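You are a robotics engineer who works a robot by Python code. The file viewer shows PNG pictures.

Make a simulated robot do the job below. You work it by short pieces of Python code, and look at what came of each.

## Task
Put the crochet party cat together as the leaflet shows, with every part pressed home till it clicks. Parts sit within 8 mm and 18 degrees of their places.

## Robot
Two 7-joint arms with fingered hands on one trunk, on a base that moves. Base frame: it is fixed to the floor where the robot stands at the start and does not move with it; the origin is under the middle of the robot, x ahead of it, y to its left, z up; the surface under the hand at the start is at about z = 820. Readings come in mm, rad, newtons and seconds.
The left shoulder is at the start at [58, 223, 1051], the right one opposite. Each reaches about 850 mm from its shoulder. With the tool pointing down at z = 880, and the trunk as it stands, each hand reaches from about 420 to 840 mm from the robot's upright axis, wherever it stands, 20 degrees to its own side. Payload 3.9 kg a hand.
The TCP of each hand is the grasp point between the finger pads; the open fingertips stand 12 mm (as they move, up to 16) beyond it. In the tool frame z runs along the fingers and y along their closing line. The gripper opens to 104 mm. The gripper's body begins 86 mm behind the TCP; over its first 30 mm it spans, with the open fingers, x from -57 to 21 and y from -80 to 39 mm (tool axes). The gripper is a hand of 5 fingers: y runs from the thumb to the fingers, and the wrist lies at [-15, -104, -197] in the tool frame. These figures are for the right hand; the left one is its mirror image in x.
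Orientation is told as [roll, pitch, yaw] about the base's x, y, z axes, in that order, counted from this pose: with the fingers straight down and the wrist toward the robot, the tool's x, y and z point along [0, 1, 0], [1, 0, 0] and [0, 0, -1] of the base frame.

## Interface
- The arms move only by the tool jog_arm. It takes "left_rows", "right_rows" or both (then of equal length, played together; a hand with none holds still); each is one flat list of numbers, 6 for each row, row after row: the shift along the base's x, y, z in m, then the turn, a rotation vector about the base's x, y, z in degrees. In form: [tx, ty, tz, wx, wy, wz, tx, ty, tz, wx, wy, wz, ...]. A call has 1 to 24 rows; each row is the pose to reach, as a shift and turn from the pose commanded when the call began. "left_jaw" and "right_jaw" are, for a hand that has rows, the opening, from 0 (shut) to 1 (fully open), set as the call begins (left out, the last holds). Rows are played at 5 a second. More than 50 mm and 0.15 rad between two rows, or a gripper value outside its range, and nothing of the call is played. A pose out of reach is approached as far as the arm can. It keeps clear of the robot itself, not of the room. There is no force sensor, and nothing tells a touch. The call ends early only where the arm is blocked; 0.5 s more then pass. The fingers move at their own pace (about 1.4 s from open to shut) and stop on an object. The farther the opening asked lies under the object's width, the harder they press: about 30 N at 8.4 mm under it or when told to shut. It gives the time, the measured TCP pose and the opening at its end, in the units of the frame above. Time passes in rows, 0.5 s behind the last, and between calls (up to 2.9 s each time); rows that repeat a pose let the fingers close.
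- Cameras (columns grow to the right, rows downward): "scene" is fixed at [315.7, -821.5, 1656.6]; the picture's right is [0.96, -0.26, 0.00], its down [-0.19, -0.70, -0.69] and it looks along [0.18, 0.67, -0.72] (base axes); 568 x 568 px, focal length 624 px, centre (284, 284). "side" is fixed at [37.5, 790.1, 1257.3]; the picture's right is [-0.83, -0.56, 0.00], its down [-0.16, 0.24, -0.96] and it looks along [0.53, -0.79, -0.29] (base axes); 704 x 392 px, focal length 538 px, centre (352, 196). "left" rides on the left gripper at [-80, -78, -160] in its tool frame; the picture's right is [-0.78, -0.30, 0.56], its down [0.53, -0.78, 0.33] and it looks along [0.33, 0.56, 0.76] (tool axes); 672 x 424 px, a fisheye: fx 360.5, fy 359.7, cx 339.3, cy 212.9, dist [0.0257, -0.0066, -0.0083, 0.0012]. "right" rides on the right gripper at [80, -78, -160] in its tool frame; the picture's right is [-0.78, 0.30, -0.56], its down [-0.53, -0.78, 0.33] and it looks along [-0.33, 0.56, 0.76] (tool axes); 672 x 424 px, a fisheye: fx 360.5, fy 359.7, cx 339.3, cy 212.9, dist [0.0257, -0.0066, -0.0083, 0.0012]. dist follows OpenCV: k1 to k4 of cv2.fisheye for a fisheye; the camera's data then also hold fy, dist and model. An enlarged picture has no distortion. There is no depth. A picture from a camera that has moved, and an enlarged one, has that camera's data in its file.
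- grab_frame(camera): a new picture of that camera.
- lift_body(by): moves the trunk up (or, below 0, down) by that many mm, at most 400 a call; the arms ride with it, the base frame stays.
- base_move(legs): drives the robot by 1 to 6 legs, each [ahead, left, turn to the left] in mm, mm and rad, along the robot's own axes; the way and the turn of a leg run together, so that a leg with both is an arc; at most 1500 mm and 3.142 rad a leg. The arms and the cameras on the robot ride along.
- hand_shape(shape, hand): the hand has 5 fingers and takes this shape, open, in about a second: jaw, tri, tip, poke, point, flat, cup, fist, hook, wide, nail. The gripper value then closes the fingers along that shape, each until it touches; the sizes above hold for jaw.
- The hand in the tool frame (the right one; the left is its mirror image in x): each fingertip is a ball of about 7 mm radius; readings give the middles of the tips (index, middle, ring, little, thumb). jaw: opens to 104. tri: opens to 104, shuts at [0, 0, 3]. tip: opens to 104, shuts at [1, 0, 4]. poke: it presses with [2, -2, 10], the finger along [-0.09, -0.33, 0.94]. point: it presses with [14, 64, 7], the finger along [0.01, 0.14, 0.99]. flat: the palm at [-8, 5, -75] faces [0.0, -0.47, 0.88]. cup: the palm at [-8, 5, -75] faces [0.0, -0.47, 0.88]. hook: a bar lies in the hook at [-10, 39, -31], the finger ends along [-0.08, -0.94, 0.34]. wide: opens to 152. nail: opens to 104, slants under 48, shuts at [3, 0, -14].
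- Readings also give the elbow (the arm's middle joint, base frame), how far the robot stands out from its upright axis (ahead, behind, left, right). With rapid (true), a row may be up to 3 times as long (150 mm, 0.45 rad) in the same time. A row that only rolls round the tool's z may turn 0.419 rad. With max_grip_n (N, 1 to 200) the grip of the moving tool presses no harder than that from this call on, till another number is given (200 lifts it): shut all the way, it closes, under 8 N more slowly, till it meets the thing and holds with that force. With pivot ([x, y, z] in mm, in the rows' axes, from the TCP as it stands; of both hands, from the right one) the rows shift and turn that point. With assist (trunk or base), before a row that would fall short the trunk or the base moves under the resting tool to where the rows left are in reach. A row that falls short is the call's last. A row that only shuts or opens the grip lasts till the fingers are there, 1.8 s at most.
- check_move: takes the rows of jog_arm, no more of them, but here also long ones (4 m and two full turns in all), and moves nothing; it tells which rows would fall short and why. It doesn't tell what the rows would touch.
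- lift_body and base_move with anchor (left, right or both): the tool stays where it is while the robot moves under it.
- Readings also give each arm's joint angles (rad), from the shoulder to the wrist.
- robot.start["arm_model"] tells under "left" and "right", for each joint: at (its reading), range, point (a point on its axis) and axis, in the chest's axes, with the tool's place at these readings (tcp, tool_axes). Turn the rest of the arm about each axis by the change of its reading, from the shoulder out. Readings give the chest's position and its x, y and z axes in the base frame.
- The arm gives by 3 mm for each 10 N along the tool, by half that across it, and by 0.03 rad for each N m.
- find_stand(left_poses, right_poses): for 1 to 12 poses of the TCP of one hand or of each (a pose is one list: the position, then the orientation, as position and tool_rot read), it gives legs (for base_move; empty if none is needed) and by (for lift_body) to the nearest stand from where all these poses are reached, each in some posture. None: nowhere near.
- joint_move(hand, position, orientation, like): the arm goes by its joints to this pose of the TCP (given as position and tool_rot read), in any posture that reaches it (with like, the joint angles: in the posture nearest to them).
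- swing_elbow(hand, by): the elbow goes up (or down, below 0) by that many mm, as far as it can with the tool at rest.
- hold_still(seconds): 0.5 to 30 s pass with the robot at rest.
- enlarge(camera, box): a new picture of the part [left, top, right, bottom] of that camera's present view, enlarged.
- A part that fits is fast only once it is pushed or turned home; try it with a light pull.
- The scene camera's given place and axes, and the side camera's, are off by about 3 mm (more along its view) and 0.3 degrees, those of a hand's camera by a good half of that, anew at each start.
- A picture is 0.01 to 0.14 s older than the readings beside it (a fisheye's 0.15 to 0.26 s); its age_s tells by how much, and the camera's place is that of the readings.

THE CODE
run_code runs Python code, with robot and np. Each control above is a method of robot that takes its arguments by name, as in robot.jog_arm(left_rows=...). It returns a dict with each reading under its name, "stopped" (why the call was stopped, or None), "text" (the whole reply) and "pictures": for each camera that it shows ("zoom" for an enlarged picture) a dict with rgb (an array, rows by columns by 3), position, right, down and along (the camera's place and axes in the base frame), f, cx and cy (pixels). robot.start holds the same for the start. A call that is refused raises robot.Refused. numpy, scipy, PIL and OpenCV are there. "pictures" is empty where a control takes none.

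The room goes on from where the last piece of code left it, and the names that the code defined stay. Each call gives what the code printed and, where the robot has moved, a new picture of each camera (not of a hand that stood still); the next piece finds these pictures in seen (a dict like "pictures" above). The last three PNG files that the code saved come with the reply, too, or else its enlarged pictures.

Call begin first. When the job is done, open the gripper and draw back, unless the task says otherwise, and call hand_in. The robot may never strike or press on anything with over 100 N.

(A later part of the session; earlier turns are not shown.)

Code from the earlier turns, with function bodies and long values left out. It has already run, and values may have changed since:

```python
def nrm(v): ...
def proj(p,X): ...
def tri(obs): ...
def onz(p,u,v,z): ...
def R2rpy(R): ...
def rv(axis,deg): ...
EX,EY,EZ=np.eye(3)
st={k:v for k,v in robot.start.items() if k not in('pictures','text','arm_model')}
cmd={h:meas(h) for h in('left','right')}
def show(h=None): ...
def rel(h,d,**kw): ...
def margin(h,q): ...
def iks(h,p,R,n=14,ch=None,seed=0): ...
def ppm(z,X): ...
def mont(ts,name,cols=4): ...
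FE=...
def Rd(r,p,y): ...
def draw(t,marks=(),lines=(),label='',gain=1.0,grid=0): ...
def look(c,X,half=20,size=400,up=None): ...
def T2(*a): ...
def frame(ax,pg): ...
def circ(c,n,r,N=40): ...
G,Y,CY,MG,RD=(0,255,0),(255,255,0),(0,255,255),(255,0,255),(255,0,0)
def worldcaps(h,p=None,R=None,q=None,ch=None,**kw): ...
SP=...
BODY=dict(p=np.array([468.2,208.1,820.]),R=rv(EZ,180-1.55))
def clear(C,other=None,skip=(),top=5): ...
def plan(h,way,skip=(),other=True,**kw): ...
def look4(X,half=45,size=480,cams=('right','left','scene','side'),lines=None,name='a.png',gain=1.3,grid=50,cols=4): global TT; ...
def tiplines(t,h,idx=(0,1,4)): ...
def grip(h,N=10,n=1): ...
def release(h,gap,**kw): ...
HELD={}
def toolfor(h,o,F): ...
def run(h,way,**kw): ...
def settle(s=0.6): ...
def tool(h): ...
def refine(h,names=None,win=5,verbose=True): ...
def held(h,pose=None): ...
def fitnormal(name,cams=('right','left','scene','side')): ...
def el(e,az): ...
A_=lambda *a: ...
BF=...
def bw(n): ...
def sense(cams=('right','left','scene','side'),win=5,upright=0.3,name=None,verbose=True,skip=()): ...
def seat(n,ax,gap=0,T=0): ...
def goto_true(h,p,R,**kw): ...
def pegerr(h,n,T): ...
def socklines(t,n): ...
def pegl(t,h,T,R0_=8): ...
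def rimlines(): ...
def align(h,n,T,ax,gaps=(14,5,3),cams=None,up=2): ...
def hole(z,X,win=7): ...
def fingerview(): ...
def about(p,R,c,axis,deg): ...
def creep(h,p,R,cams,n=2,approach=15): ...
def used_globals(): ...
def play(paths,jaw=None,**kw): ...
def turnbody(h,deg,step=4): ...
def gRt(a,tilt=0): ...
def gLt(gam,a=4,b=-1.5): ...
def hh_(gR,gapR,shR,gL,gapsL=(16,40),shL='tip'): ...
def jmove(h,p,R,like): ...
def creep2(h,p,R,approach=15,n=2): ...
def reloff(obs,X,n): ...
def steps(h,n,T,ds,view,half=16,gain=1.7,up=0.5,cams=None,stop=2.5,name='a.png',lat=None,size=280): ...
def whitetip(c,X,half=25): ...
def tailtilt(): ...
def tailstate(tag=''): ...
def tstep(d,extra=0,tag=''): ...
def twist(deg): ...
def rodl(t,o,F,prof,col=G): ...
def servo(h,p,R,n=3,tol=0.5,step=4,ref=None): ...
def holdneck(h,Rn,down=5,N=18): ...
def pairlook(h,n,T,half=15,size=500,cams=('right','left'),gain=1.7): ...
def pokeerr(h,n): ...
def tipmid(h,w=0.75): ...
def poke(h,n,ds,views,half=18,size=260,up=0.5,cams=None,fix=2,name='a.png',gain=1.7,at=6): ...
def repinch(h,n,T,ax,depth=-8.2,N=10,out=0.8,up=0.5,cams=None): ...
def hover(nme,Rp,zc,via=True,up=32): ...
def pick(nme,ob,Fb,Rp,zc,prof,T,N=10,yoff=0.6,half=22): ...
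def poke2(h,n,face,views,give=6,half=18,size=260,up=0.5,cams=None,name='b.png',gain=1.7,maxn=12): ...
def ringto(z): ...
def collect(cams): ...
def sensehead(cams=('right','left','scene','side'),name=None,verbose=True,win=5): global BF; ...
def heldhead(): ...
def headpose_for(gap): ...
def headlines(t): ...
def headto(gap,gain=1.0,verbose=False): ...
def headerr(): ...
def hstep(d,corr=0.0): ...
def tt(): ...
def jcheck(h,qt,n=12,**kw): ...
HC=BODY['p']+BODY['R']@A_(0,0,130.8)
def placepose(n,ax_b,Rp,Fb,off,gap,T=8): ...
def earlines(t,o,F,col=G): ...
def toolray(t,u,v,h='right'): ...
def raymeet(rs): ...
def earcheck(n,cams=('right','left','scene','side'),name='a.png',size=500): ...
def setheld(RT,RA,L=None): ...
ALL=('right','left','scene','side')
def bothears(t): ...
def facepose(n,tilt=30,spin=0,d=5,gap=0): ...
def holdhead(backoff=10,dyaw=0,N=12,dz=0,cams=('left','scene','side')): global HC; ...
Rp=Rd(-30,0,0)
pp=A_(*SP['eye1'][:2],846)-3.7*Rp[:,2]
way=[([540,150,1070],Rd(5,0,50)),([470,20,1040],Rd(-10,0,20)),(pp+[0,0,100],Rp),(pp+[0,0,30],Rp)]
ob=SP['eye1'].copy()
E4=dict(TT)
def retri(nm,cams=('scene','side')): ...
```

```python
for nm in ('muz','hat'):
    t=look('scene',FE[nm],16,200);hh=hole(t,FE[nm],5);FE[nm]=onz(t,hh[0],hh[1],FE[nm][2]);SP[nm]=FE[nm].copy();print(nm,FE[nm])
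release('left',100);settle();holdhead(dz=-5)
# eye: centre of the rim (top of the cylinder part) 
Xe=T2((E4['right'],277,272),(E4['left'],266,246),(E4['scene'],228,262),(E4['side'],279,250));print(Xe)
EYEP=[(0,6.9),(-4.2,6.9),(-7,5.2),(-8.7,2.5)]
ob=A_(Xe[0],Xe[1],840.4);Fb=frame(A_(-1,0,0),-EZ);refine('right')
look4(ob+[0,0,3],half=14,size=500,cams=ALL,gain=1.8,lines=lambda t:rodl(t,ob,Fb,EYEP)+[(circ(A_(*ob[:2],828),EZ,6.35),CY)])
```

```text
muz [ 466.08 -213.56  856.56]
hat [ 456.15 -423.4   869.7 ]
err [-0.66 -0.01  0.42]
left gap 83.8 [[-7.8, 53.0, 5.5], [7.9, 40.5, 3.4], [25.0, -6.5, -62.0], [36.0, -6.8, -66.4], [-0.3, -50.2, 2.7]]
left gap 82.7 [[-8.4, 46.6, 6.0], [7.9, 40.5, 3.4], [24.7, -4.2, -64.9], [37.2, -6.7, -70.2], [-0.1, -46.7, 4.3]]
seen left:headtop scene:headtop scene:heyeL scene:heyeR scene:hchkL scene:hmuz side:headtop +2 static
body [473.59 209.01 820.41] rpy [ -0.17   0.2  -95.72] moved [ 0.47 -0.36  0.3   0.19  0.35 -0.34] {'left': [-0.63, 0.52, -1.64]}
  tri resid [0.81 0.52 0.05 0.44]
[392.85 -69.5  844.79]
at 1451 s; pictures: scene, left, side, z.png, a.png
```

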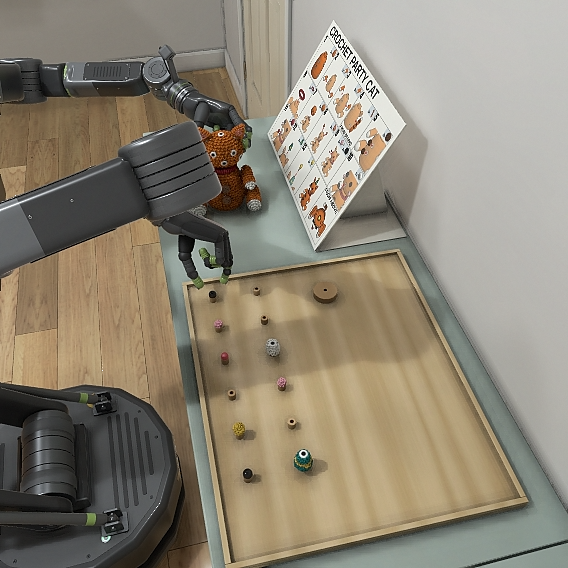

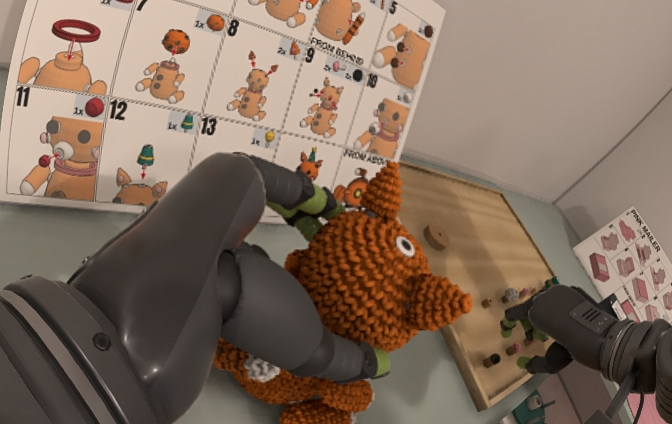

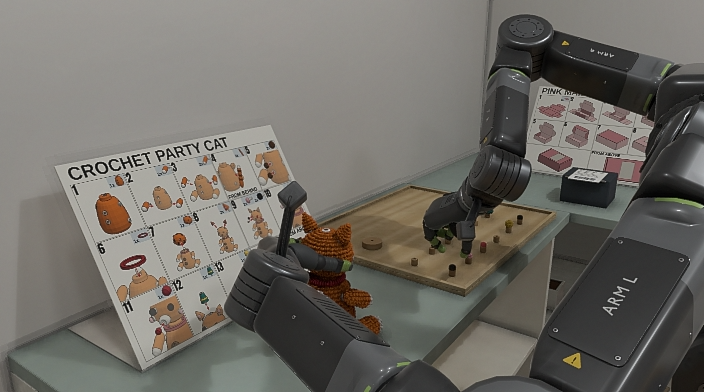

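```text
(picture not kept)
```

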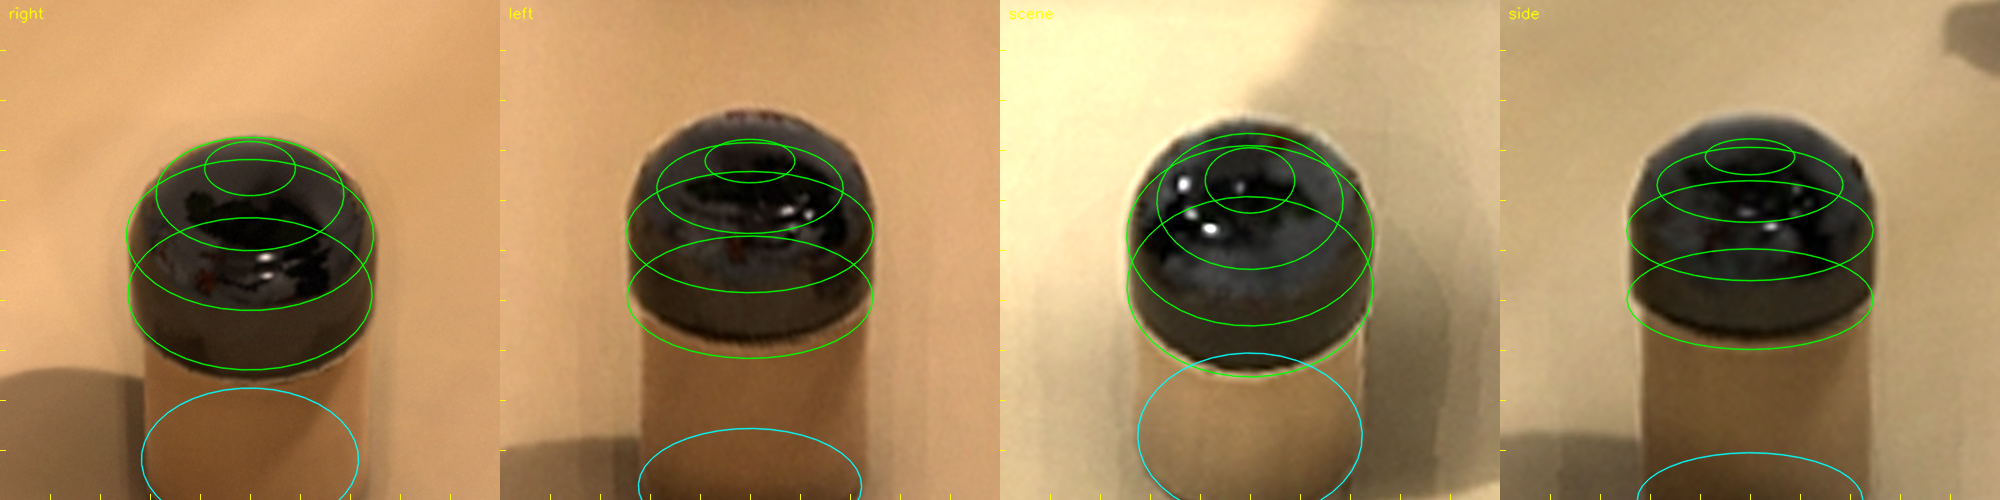

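```python
release('left',96);settle();print(st['left_fingertips']);grip('left',12);settle(1.0);print(st['left_fingertips']);sense(cams=('left','scene','side'),upright=0.5)
ob=A_(392.85,-69.4,841.0);EYEP=[(0,6.9),(-4.2,6.9),(-7,5.4),(-9.2,2.5)]
pick('eye1',ob,Fb,Rp,844.6,EYEP,8,N=6,yoff=1.0,half=18)
```

```text
[[-9.1, 54.7, 3.0], [9.4, 54.6, 3.7], [26.0, -7.1, -54.8], [36.7, -8.1, -62.4], [-0.3, -54.9, 3.4]]
left gap 82.4 [[-6.9, 46.9, 6.2], [8.9, 41.2, 3.8], [24.8, -7.0, -60.1], [34.2, -8.1, -66.4], [-0.8, -45.4, 4.7]]
[[-6.9, 46.9, 6.2], [8.9, 41.2, 3.8], [26.2, -5.2, -64.5], [37.6, -6.4, -70.9], [-0.1, -46.0, 2.7]]
seen left:headtop scene:headtop scene:heyeL scene:heyeR scene:hchkL scene:hmuz side:headtop +2 static
body [473.71 209.02 820.52] rpy [ -0.43   0.25 -95.41] moved [0.12 0.01 0.12 0.07 0.26 0.32] {'left': [-0.94, 0.7, -1.44]}
final err [-0.31  0.31 -0.84]
right gap 10.9 [[1.7, 10.8, 4.1], [-7.3, -2.9, -53.6], [-24.8, -5.4, -60.8], [-37.9, -5.9, -66.9], [-0.3, -13.1, 3.2]]
right gap 8.3 [[2.3, 11.3, 3.9], [-8.2, -2.1, -59.4], [-24.7, -5.0, -66.2], [-36.4, -4.9, -69.4], [-0.3, -13.1, 3.2]]
9.8 [[1.5, 10.2, 4.0], [-8.2, -2.1, -59.4], [-24.9, -3.9, -65.8], [-36.4, -4.9, -69.4], [1.1, -12.4, 3.1]]
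at 1470 s; pictures: scene, right, left, side, z.png, b.png, a.png
```

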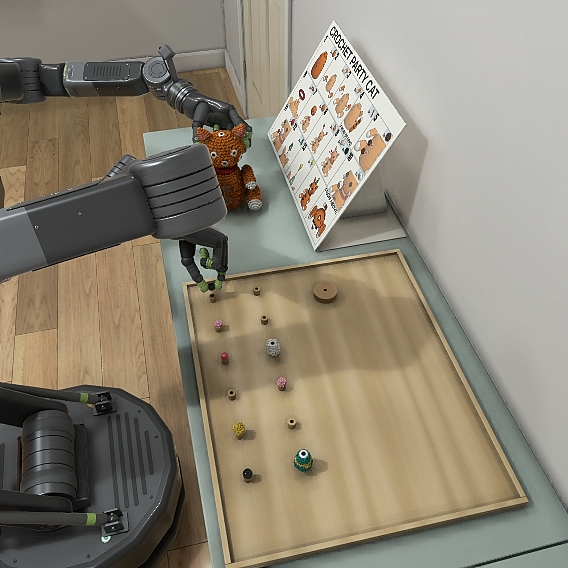

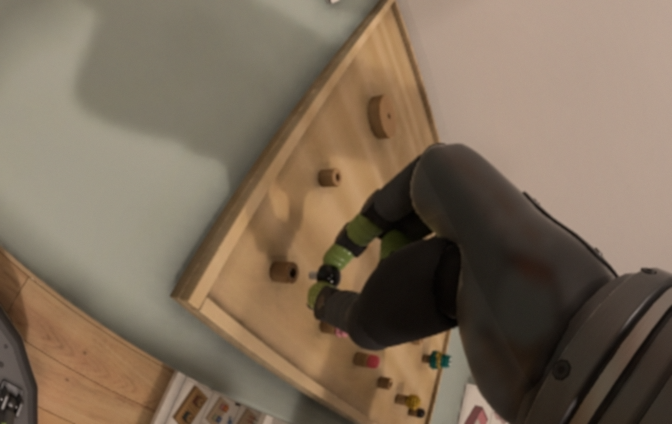

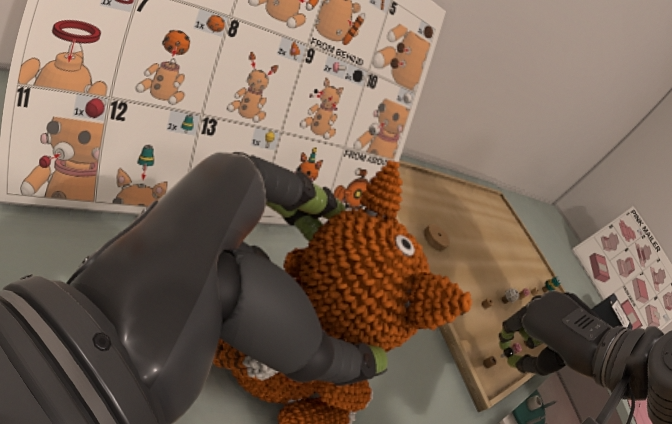

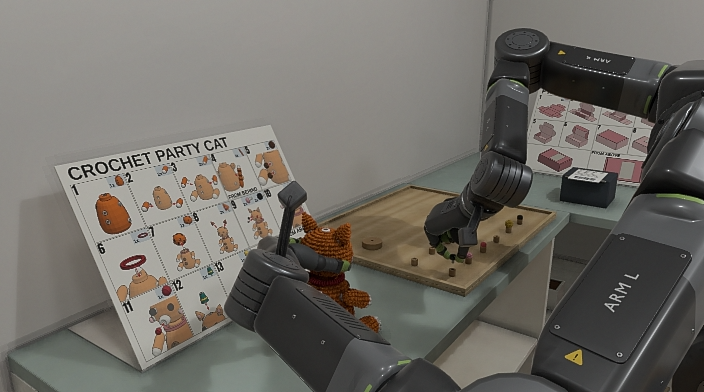

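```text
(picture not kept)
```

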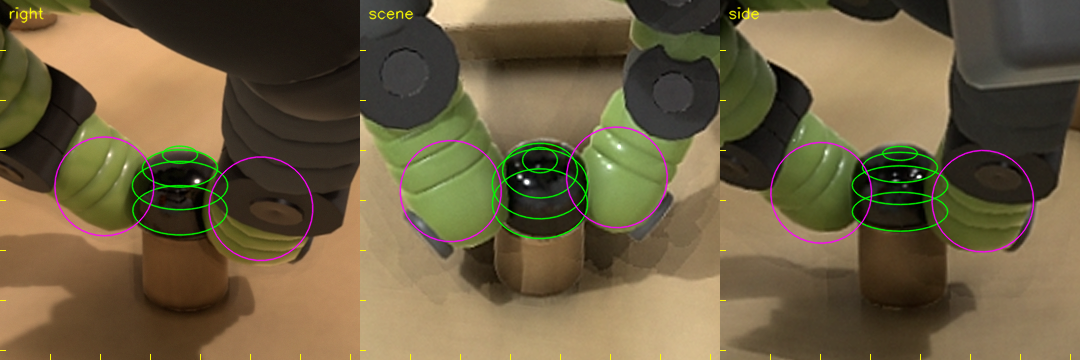

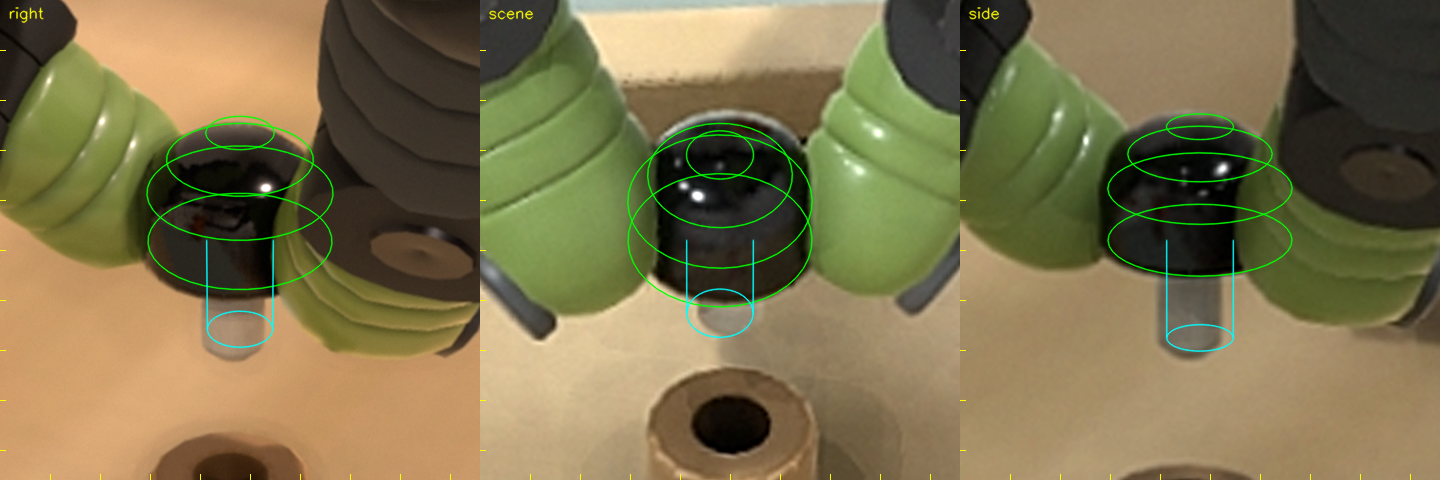

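```python
def settip(RT):
    tipT,e1=raymeet(RT);ho,hF=HELD['right'];print('tip',tipT,'was',ho+8*hF[:,1],e1);HELD['right']=(tipT-8*hF[:,1],hF)
def faceax(n,spin=0):
    """body-frame direction for the part's first axis so that the closing line lies level (picked at yaw 0 with first axis -x)"""
    nn=BF[n][1];yv=nrm(np.cross(-nn,EZ));return -(rv(-nn,spin)@yv)
RT=[toolray(TT['right'],233,340),toolray(TT['scene'],249,314),toolray(TT['side'],231,343)];settip(RT)
n='heyeR';AX=faceax(n,0)
def toface(n,AX,gap=35):
    p,R=toolfor('right',*seat(n,BODY['R']@AX,gap,8));print(p,np.degrees(R2rpy(R)))
    c0,Ra=cmd['right'];yw=np.degrees(R2rpy(R))[2]
    way=[(c0+[0,0,60],Ra),([0.5*(c0[0]+p[0])+15,-40 if c0[1]>-200 else -100,985],Rd(10,0,yw*0.4)),(p+bw(n)[1]*50+[0,0,10],R),(p,R)]
    p2,R2=toolfor('right',*seat(n,BODY['R']@AX,-8,8));plan('right',way+[(p2,R2)]);return way
way=toface(n,AX)
```

```text
tip [ 5.93 -0.2  13.78] was [ 5.29 -0.77 13.44] [0.32 0.16 0.23]
[427.7  137.79 970.09] [ 52.2    0.13 -29.7 ]
right [393.35 -67.38 929.24] ik True mg 0.28 [(47.0, 'rim', 't4'), (51.5, 'tray', 't0'), (57.5, 'table', 't0'), (67.1, 'chk1', 't4')]
right [425.52 -40.   985.  ] ik True mg 0.33 [(93.9, 'rim', 't0'), (102.7, 'tray', 't0'), (105.0, 'chk1', 't4'), (108.7, 'table', 't0')]
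right [403.05  94.81 986.83] ik True mg 0.05 [(89.9, 'cat_head', 't0'), (101.3, 'cat_earR', 't4'), (113.9, 'cat_armR', 't4'), (117.0, 'cat_ring', 't0')]
right [427.7  137.79 970.09] ik True mg 0.06 [(38.2, 'cat_head', 't0'), (54.3, 'cat_earR', 't4'), (67.1, 'OTHER', 't4'), (68.2, 'cat_ring', 't0')]
right [448.9  174.75 964.29] ik True mg 0.09 [(-3.6, 'cat_head', 't0'), (19.1, 'cat_earR', 't4'), (29.9, 'OTHER', 't4'), (40.0, 'body', 't0')]
every row is in reach
at 1470 s; pictures: scene, side
```

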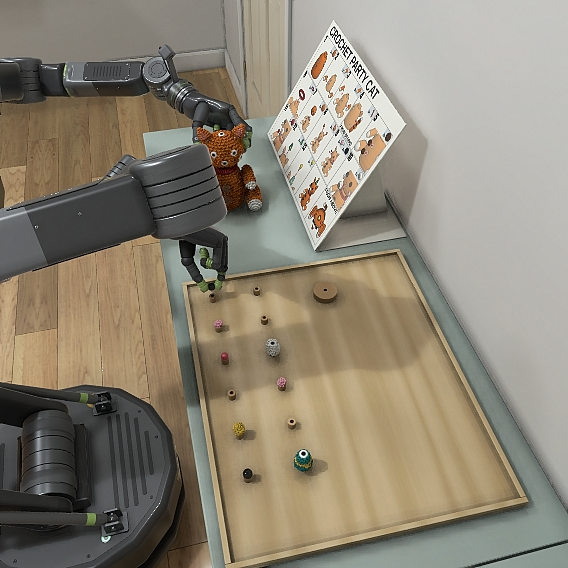

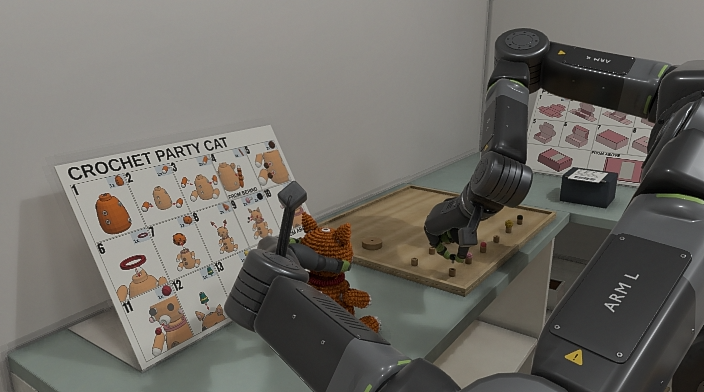

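```python
n='heyeL';AX=faceax(n,0);way=toface(n,AX)
run('right',way,step=25,dstep=6);settle();sense(upright=0.5);show('right');print(st['right_finger_gap'],st['right_fingertips'][0],st['right_fingertips'][4])
o2,F2=held('right');look4(o2,half=16,size=500,gain=1.6,cams=ALL,lines=lambda t:pegl(t,'right',8,8)+rodl(t,o2,F2,EYEP))
print(BODY['R'].T@fitnormal(n))
```

```text
[508.22 130.36 969.48] [52.56 -0.08 19.3 ]
right [393.35 -67.38 929.24] ik True mg 0.28 [(47.0, 'rim', 't4'), (51.5, 'tray', 't0'), (57.5, 'table', 't0'), (67.1, 'chk1', 't4')]
right [465.78 -40.   985.  ] ik True mg 0.39 [(93.4, 'rim', 't0'), (102.5, 'tray', 't0'), (104.7, 'chk1', 't4'), (108.5, 'table', 't0')]
right [524.47  83.52 985.91] ik True mg 0.52 [(89.6, 'cat_head', 't0'), (101.0, 'cat_earL', 't0'), (102.4, 'leaflet', 'palm'), (110.2, 'OTHER', 't0')]
right [508.22 130.36 969.48] ik True mg 0.81 [(37.8, 'cat_head', 't0'), (54.3, 'cat_earL', 't0'), (60.8, 'OTHER', 't0'), (68.6, 'cat_ring', 't4')]
right [494.24 170.65 963.94] ik True mg 0.71 [(-4.4, 'cat_head', 't0'), (16.7, 'cat_earL', 'f0'), (25.0, 'OTHER', 't0'), (40.3, 'body', 't4')]
every row is in reach
seen right:headtop right:heyeL right:heyeR right:hmuz left:headtop scene:headtop scene:heyeL scene:heyeR scene:hchkR side:headtop +2 static
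body [473.16 211.76 821.02] rpy [ -0.66   1.43 -95.69] moved [-0.55  2.74  0.49  1.2   0.11 -0.28] {'right': [0.53, -1.06, -0.87], 'left': [-0.8, 1.25, -0.95]}
right p [507.2 130.5 968.6] err [-1.02  0.14 -0.88] rerr [-0.09  0.36  0.07] gap 9.5 q [ 1.53  0.41 -1.64  1.59  1.37 -0.4   1.26]
9.5 [2.1, 11.4, 3.7] [-0.3, -12.5, 3.2]
heyeL 2 n [ 0.27 -0.87  0.41] elev 24.5 az -72.7 r 3.73 rms 0.46
[0.83 0.35 0.44]
at 1475 s; pictures: scene, right, side, z.png, a.png
```

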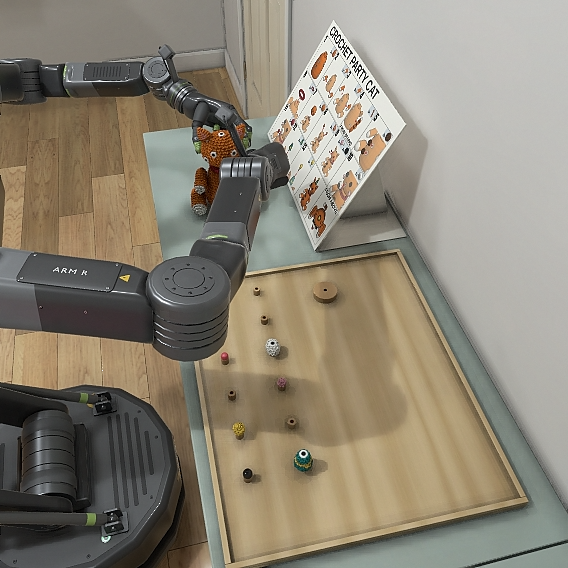

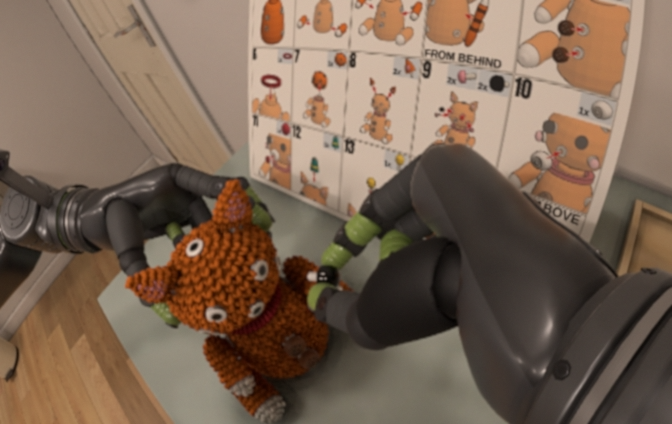

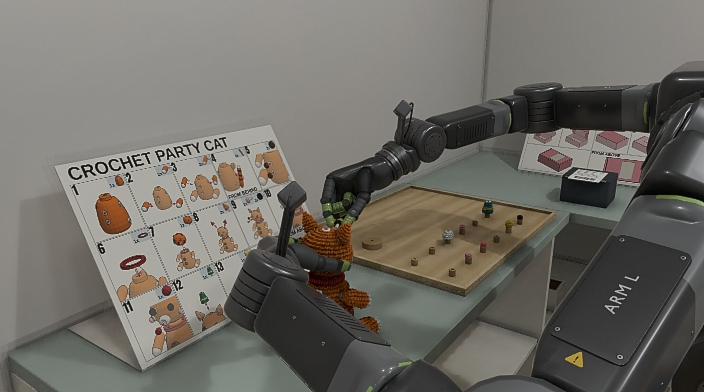

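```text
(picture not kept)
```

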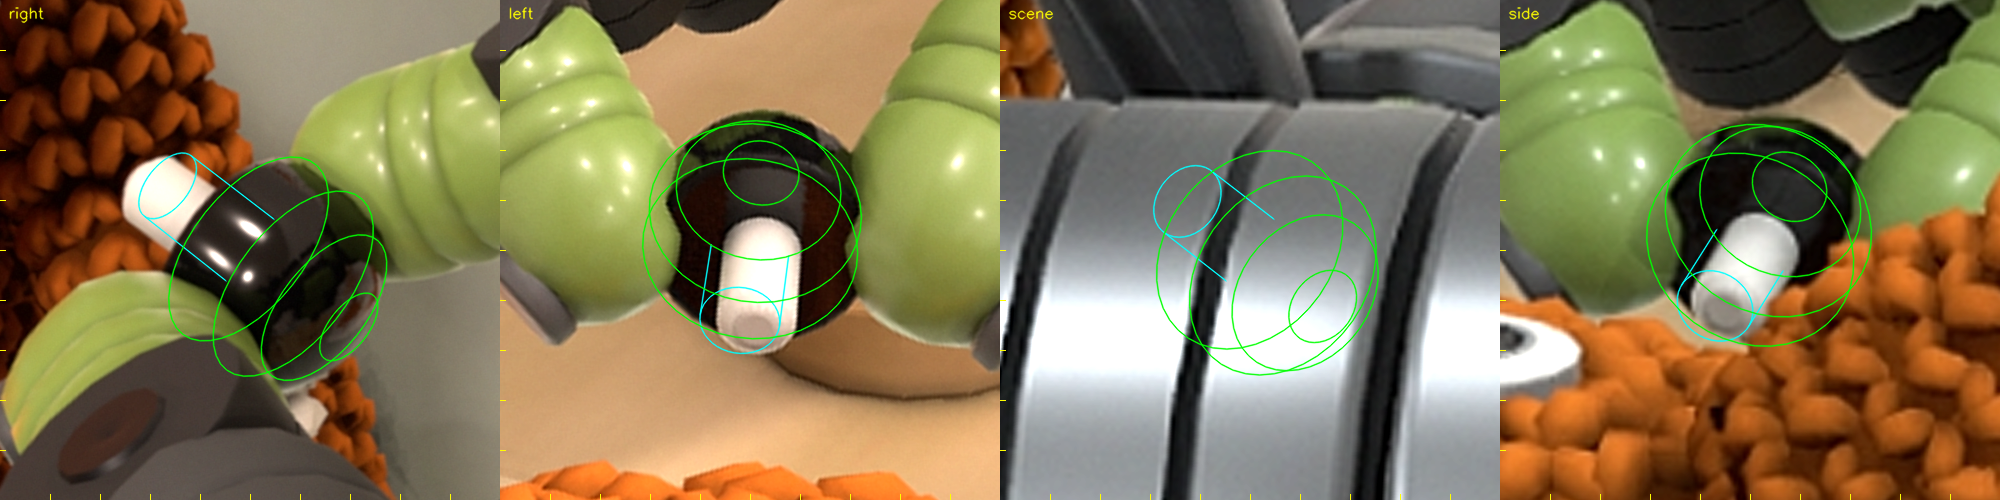

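```python
RT=[toolray(TT['right'],152,183),toolray(TT['left'],257,326),toolray(TT['side'],223,308)];RB=[toolray(TT['right'],246,250),toolray(TT['left'],260,254),toolray(TT['side'],260,250)]
tipT,e1=raymeet(RT);bT,e2=raymeet(RB);ho,hF=HELD['right'];pg=nrm(tipT-bT);print(tipT,e1,bT,e2,np.linalg.norm(tipT-bT),pg,hF[:,1],ho)
ts=[]
for m in ('heyeL','heyeR','hmuz','hchkL','hchkR'):
    for c in ('right','scene'):
        t=look(c,bw(m)[0],10,380,EZ)
        if t is not None: ts.append(draw(t,lines=socklines(t,m),label=c+m,gain=1.5))
mont(ts,'a.png',4)
```

```text
[ 6.55 -1.07 14.3 ] [0.18 0.29 0.11] [ 2.01 -0.75  6.93] [0.3  0.24 0.17] 8.664102338949823 [ 0.52 -0.04  0.85] [0.5  0.   0.87] [ 1.93 -0.22  6.85]
at 1475 s; pictures: a.png
```

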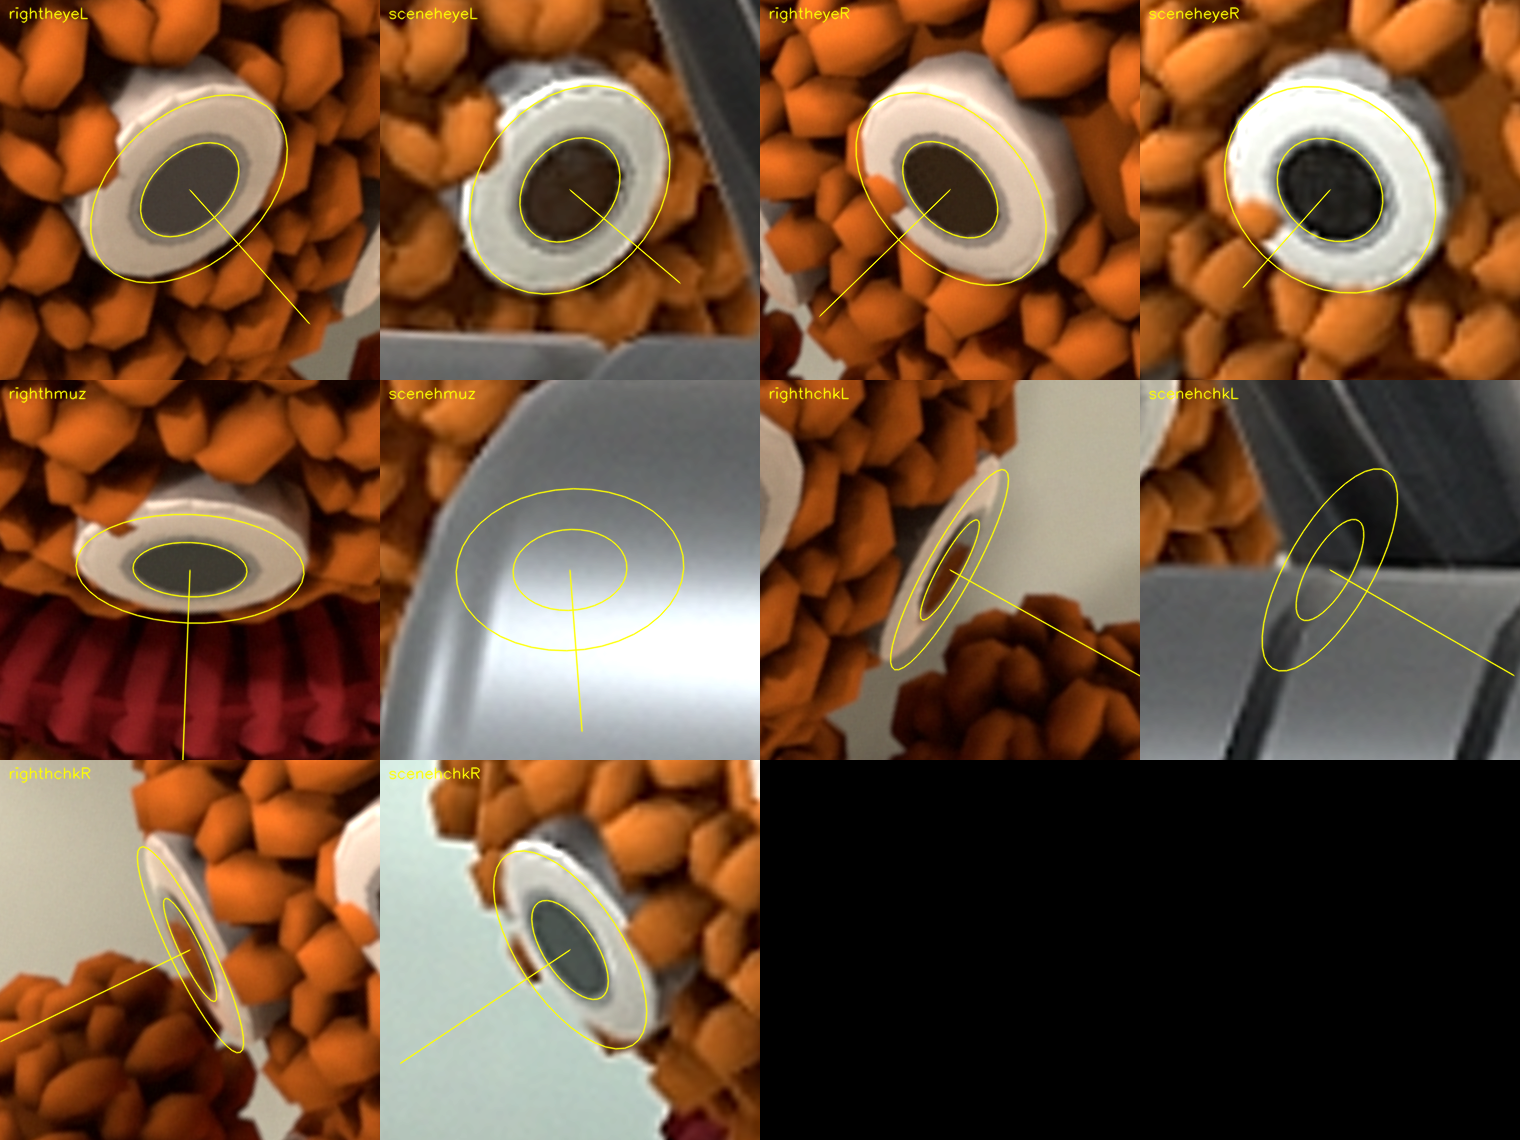

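```python
pg=nrm(pg+hF[:,1]);HELD['right']=(tipT-8.3*pg,frame(hF[:,0]-(hF[:,0]@pg)*pg,pg))
align('right',n,8,AX,gaps=(16,6,2.5),cams=ALL,up=1.5)
pairlook('right',n,8,half=13,size=600,cams=('right','scene'),gain=1.5);print(st['right_fingertips'])
```

```text
gap 16.93 lateral [-0.54 -0.1   0.85] angle 0.5 ax in body [ 0.41 -0.91  0.  ]
gap 6.09 lateral [0.3  0.16 0.55] angle 0.1 ax in body [ 0.42 -0.91  0.  ]
gap 2.12 lateral [0.83 0.33 0.4 ] angle 0.3 ax in body [ 0.41 -0.91 -0.  ]
[[0.8, 11.2, 5.3], [-8.2, -2.1, -59.4], [-24.9, -3.9, -65.8], [-36.4, -4.9, -69.4], [0.8, -11.7, 2.5]]
at 1479 s; pictures: scene, right, side, z.png, a.png
```

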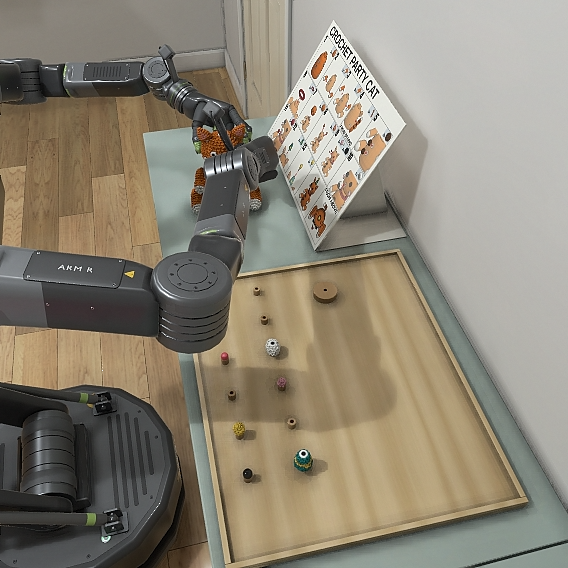

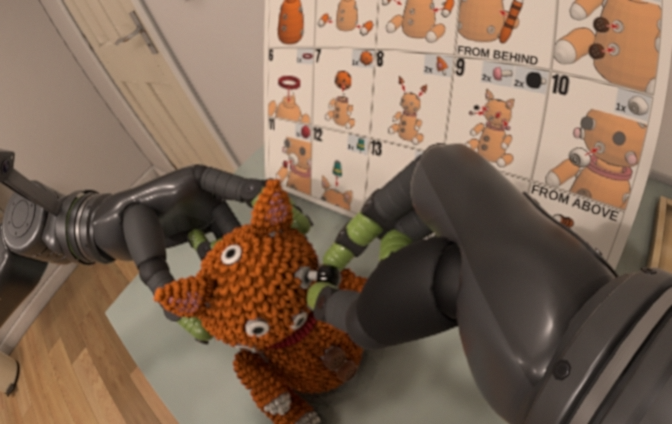

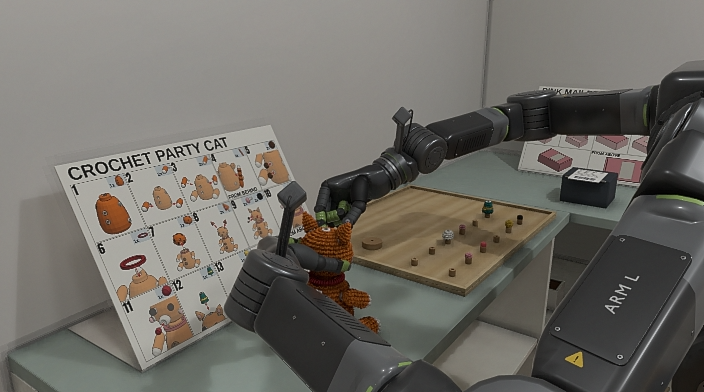

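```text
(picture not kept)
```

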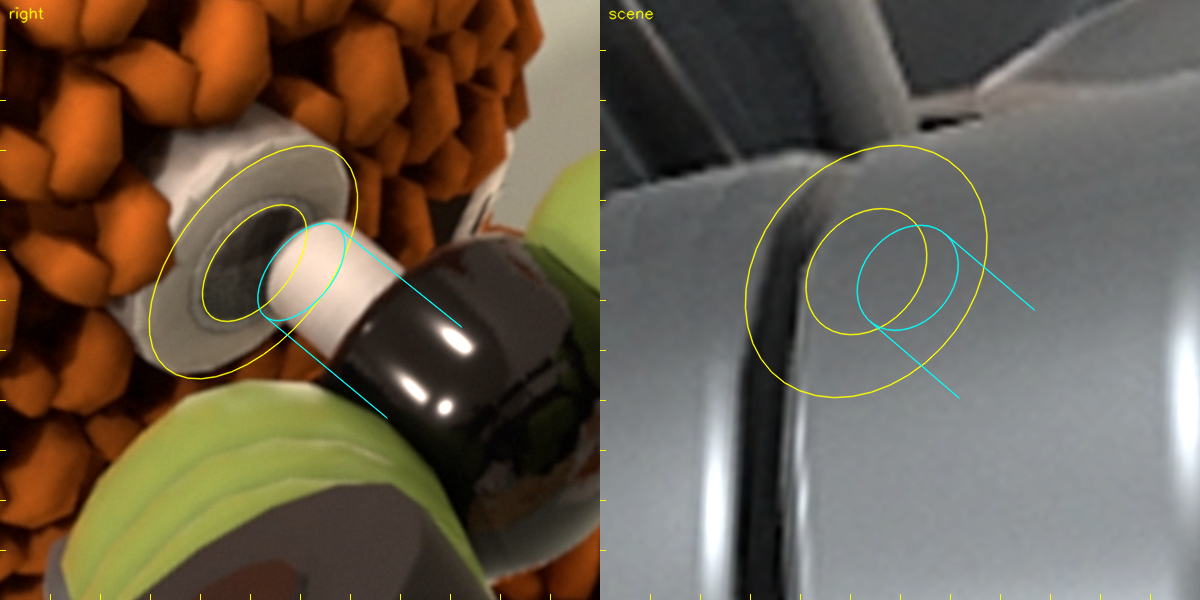

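```python
rel('right',A_(-0.9,-0.35,-0.35));settle();sense(upright=1.5,verbose=False,skip=(n,));g_,lat=pegerr('right',n,8)
steps('right',n,8,[2,2,2,2,1.5,1.5,1.5],('right',),half=15,cams=ALL,up=1.5,lat=-0.5*lat,gain=1.6,size=280);print(st['right_fingertips'],st['left_fingertips'])
```

```text
gap 2.05 lateral [-0.58 -0.28 -0.78] angle 0.1 ax in body [ 0.41 -0.91 -0.  ]
cmd 0.1 gap 0.40 socket moved 0.36 hand lag -0.00 grip 5.5
cmd -1.9 gap -0.47 socket moved 1.61 hand lag -0.12 grip 7.5
cmd -3.9 gap -3.59 socket moved 1.29 hand lag -0.94 grip 7.6
cmd -5.9 gap -5.97 socket moved 0.00 hand lag 0.00 grip 7.3
cmd -7.4 gap -6.05 socket moved 0.61 hand lag 0.82 grip 7.2
cmd -8.9 gap -6.01 socket moved 2.46 hand lag 0.49 grip 7.2
cmd -10.4 gap -6.17 socket moved 3.39 hand lag 0.91 grip 7.2
[[1.2, 10.9, 4.3], [-7.8, -2.9, -59.4], [-24.9, -3.9, -65.8], [-36.4, -4.9, -69.4], [0.5, -12.6, 2.9]] [[-7.4, 45.1, 6.2], [9.6, 39.8, 3.9], [24.9, -5.4, -66.2], [37.6, -6.4, -70.9], [1.3, -46.1, 2.8]]
at 1488 s; pictures: scene, right, side, z.png, a.png
```

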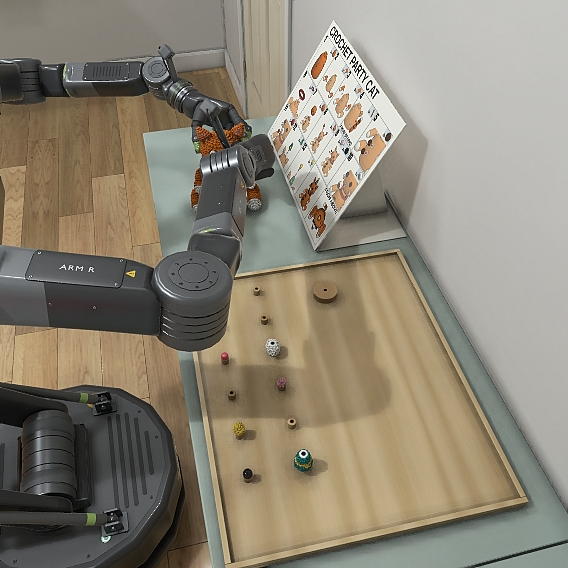

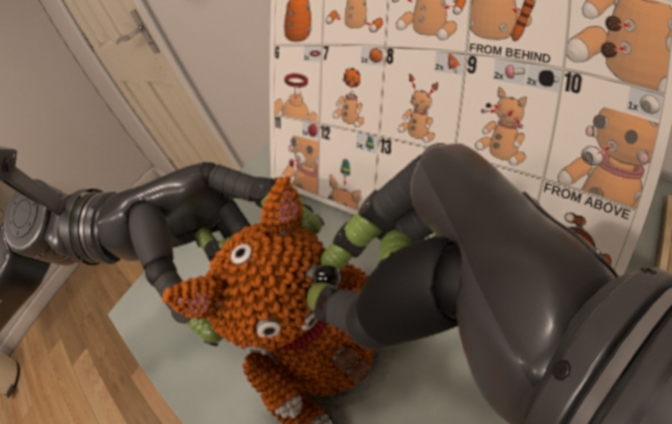

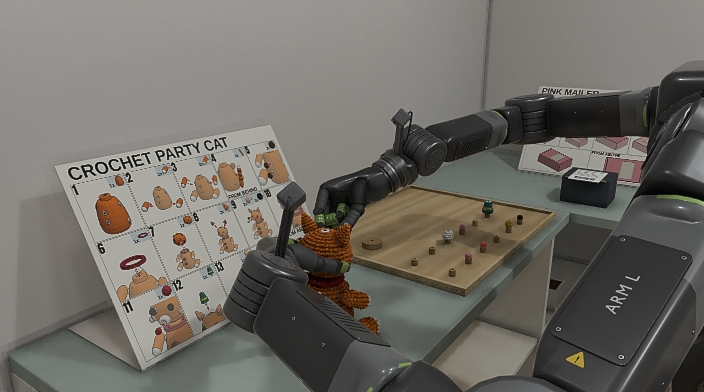

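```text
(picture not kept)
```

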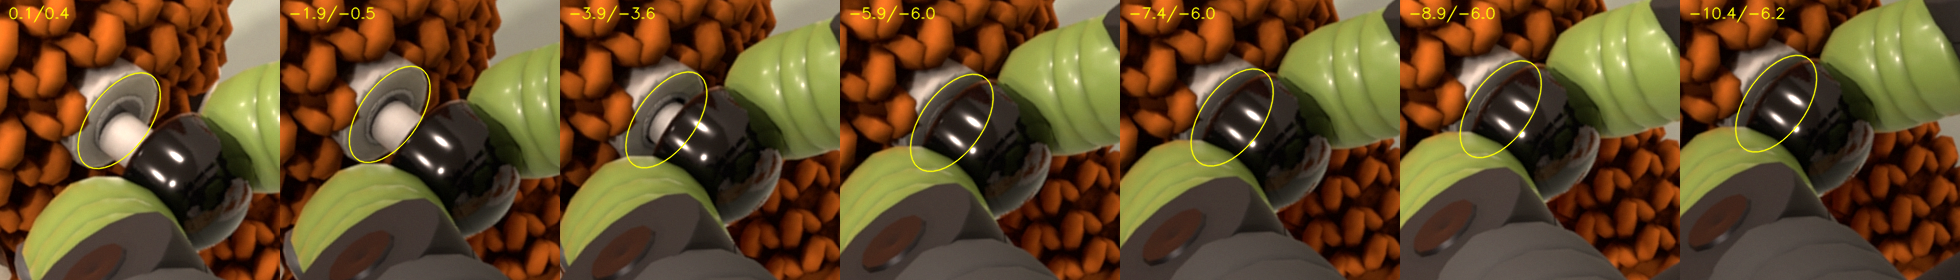

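```python
sense(upright=3,skip=(n,));rel('right',bw(n)[1]*4,step=2);settle();sense(upright=3,skip=(n,));pegerr('right',n,8)
release('right',22);settle();rel('right',bw(n)[1]*20,step=6);grip('right',8);settle();sense(upright=3,skip=(n,));pokeerr('right',n)
s_,nn=bw(n);oe=s_+nn*2;look4(s_+nn*5,half=22,size=600,gain=1.5,cams=('right','scene'),lines=lambda t:socklines(t,n)[:1]+tiplines(t,'right',(0,4)))
```

```text
seen right:headtop right:heyeR left:headtop side:headtop +2 static
body [476.69 215.59 820.79] rpy [  1.01   1.52 -96.6 ] moved [ 2.16  2.6   0.12  0.89 -0.73 -0.51] {'right': [1.81, -1.68, -0.2], 'left': [-0.76, 3.08, -1.36]}
seen right:headtop right:heyeR left:headtop side:headtop +2 static
body [476.81 212.95 821.03] rpy [  0.9    1.56 -96.61] moved [ 0.12 -2.64  0.24  0.06  0.1  -0.  ] {'right': [0.94, -0.44, -0.79], 'left': [-0.75, 1.64, -1.07]}
gap -6.34 lateral [ 0.28 -0.03 -0.92] angle 1.5 ax in body [ 0.43 -0.9   0.02]
right gap 0.2 [[2.4, 5.8, 3.9], [-9.3, -4.7, -54.4], [-25.3, -7.0, -61.6], [-36.1, -8.3, -67.4], [-1.2, -4.9, 3.0]]
seen right:headtop right:heyeR right:hmuz left:headtop scene:heyeR scene:hchkR side:headtop +2 static
body [472.33 213.14 820.97] rpy [ -0.73   1.91 -95.06] moved [-4.48  0.19 -0.05  0.51  1.59  1.6 ] {'right': [1.22, -0.95, -0.79], 'left': [-0.41, 0.54, -1.49]}
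tips 25.1 out, lateral [3.36 1.32 1.27]
at 1495 s; pictures: scene, right, side, z.png, a.png
```

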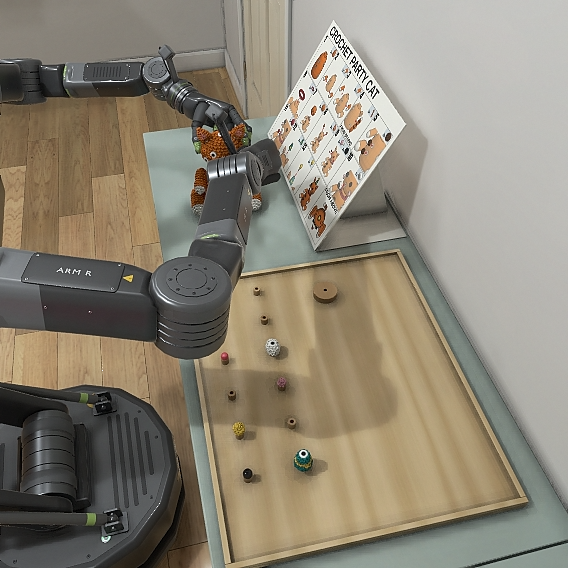

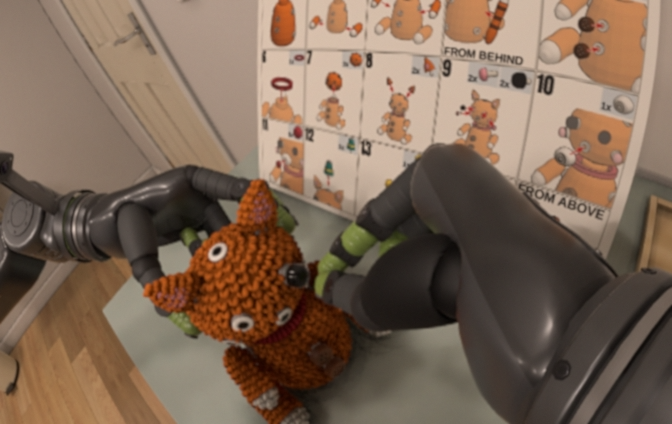

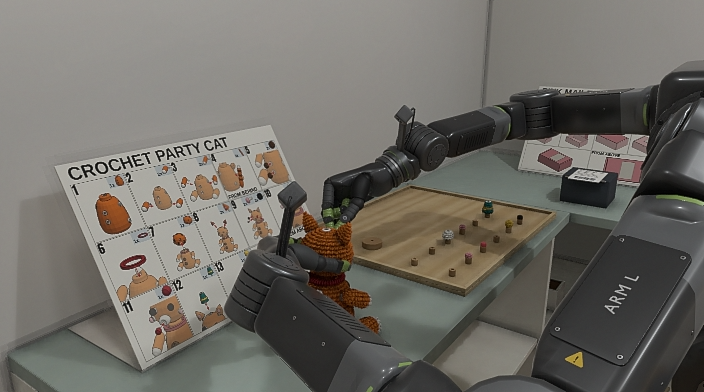

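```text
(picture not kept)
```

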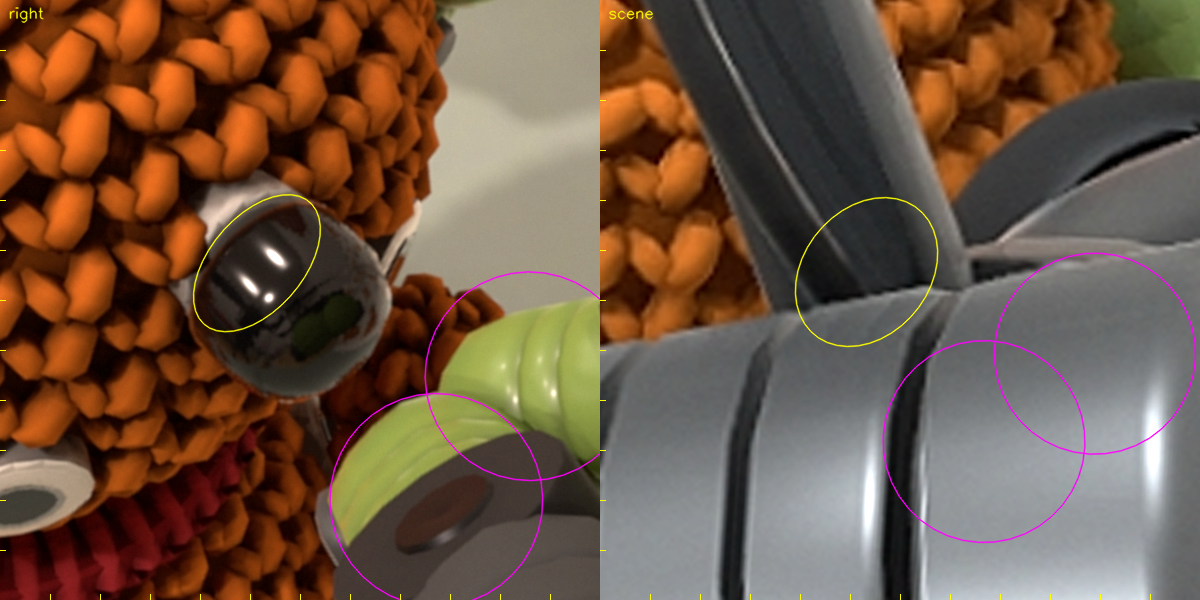

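```python
def poke3(n,face,give=3.5,maxmove=7,w=0.5,views=('right',),half=18,size=280,up=1.5,name='b.png',gain=1.6,maxn=12,reach=7.5,h='right',lines=None):
    ts=[];ref=lambda:sense(cams=ALL,upright=up,verbose=False,skip=(n,),win=4)
    ref();s0,nn=bw(n);gs=[]
    for i in range(2):
        s_,n2=bw(n);dd=tipmid(h,w)-s_;lat=dd-(dd@n2)*n2;rel(h,-lat*0.75-nn*(dd@n2-(face+reach+3))*(i==0),step=3);settle(0.5);ref();gs.append((tool(h)[0]-cmd[h][0])@nn)
    g0=np.mean(gs);gv=0;gl0=(tool('left')[0]-cmd['left'][0])@nn;s0=bw(n)[0]
    for i in range(maxn):
        rel(h,-nn*(2 if gv<give-1.2 else 1.2),step=2);settle(0.5);ref()
        s_,n2=bw(n);dd=tipmid(h,w)-s_;gv=(tool(h)[0]-cmd[h][0])@nn-g0
        print('tips out %.1f lat %.1f give %.1f socket moved %.1f left hand %.1f'%(dd@n2,np.linalg.norm(dd-(dd@n2)*n2),gv,-(s_-s0)@nn,gl0-(tool('left')[0]-cmd['left'][0])@nn))
        ts.append([draw(t,gain=gain,label='%.1f g%.1f'%(dd@n2,gv),lines=lines(t) if lines else ()) for t in [look(v,s_+nn*face*0.7,half,size,EZ) for v in views] if t is not None])
        if gv>give-0.3 or -(s_-s0)@nn>maxmove: break
    mont([r[j] for j in range(len(ts[0])) for r in ts],name,min(len(ts),7));rel(h,nn*(max(gv,0)+max(0,-(s_-s0)@nn)+5),step=3);settle();ref()
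poke3(n,9.5)
o2,F2=seat(n,BODY['R']@AX,-8.5,8);look4(bw(n)[0]+bw(n)[1]*3,half=14,size=500,gain=1.6,cams=('right','scene'),lines=lambda t:rodl(t,o2,F2,EYEP[:2]))
```

```text
tips out 17.5 lat 0.6 give 0.1 socket moved -0.2 left hand 0.2
tips out 16.3 lat 0.9 give 0.8 socket moved -0.1 left hand 0.4
tips out 15.8 lat 1.7 give 0.8 socket moved 1.0 left hand 1.1
tips out 15.7 lat 1.6 give 2.1 socket moved 1.7 left hand 1.4
tips out 15.3 lat 1.6 give 2.9 socket moved 2.5 left hand 1.8
tips out 15.2 lat 1.4 give 3.7 socket moved 2.7 left hand 1.9
at 1507 s; pictures: scene, right, side, b.png, z.png, a.png
```

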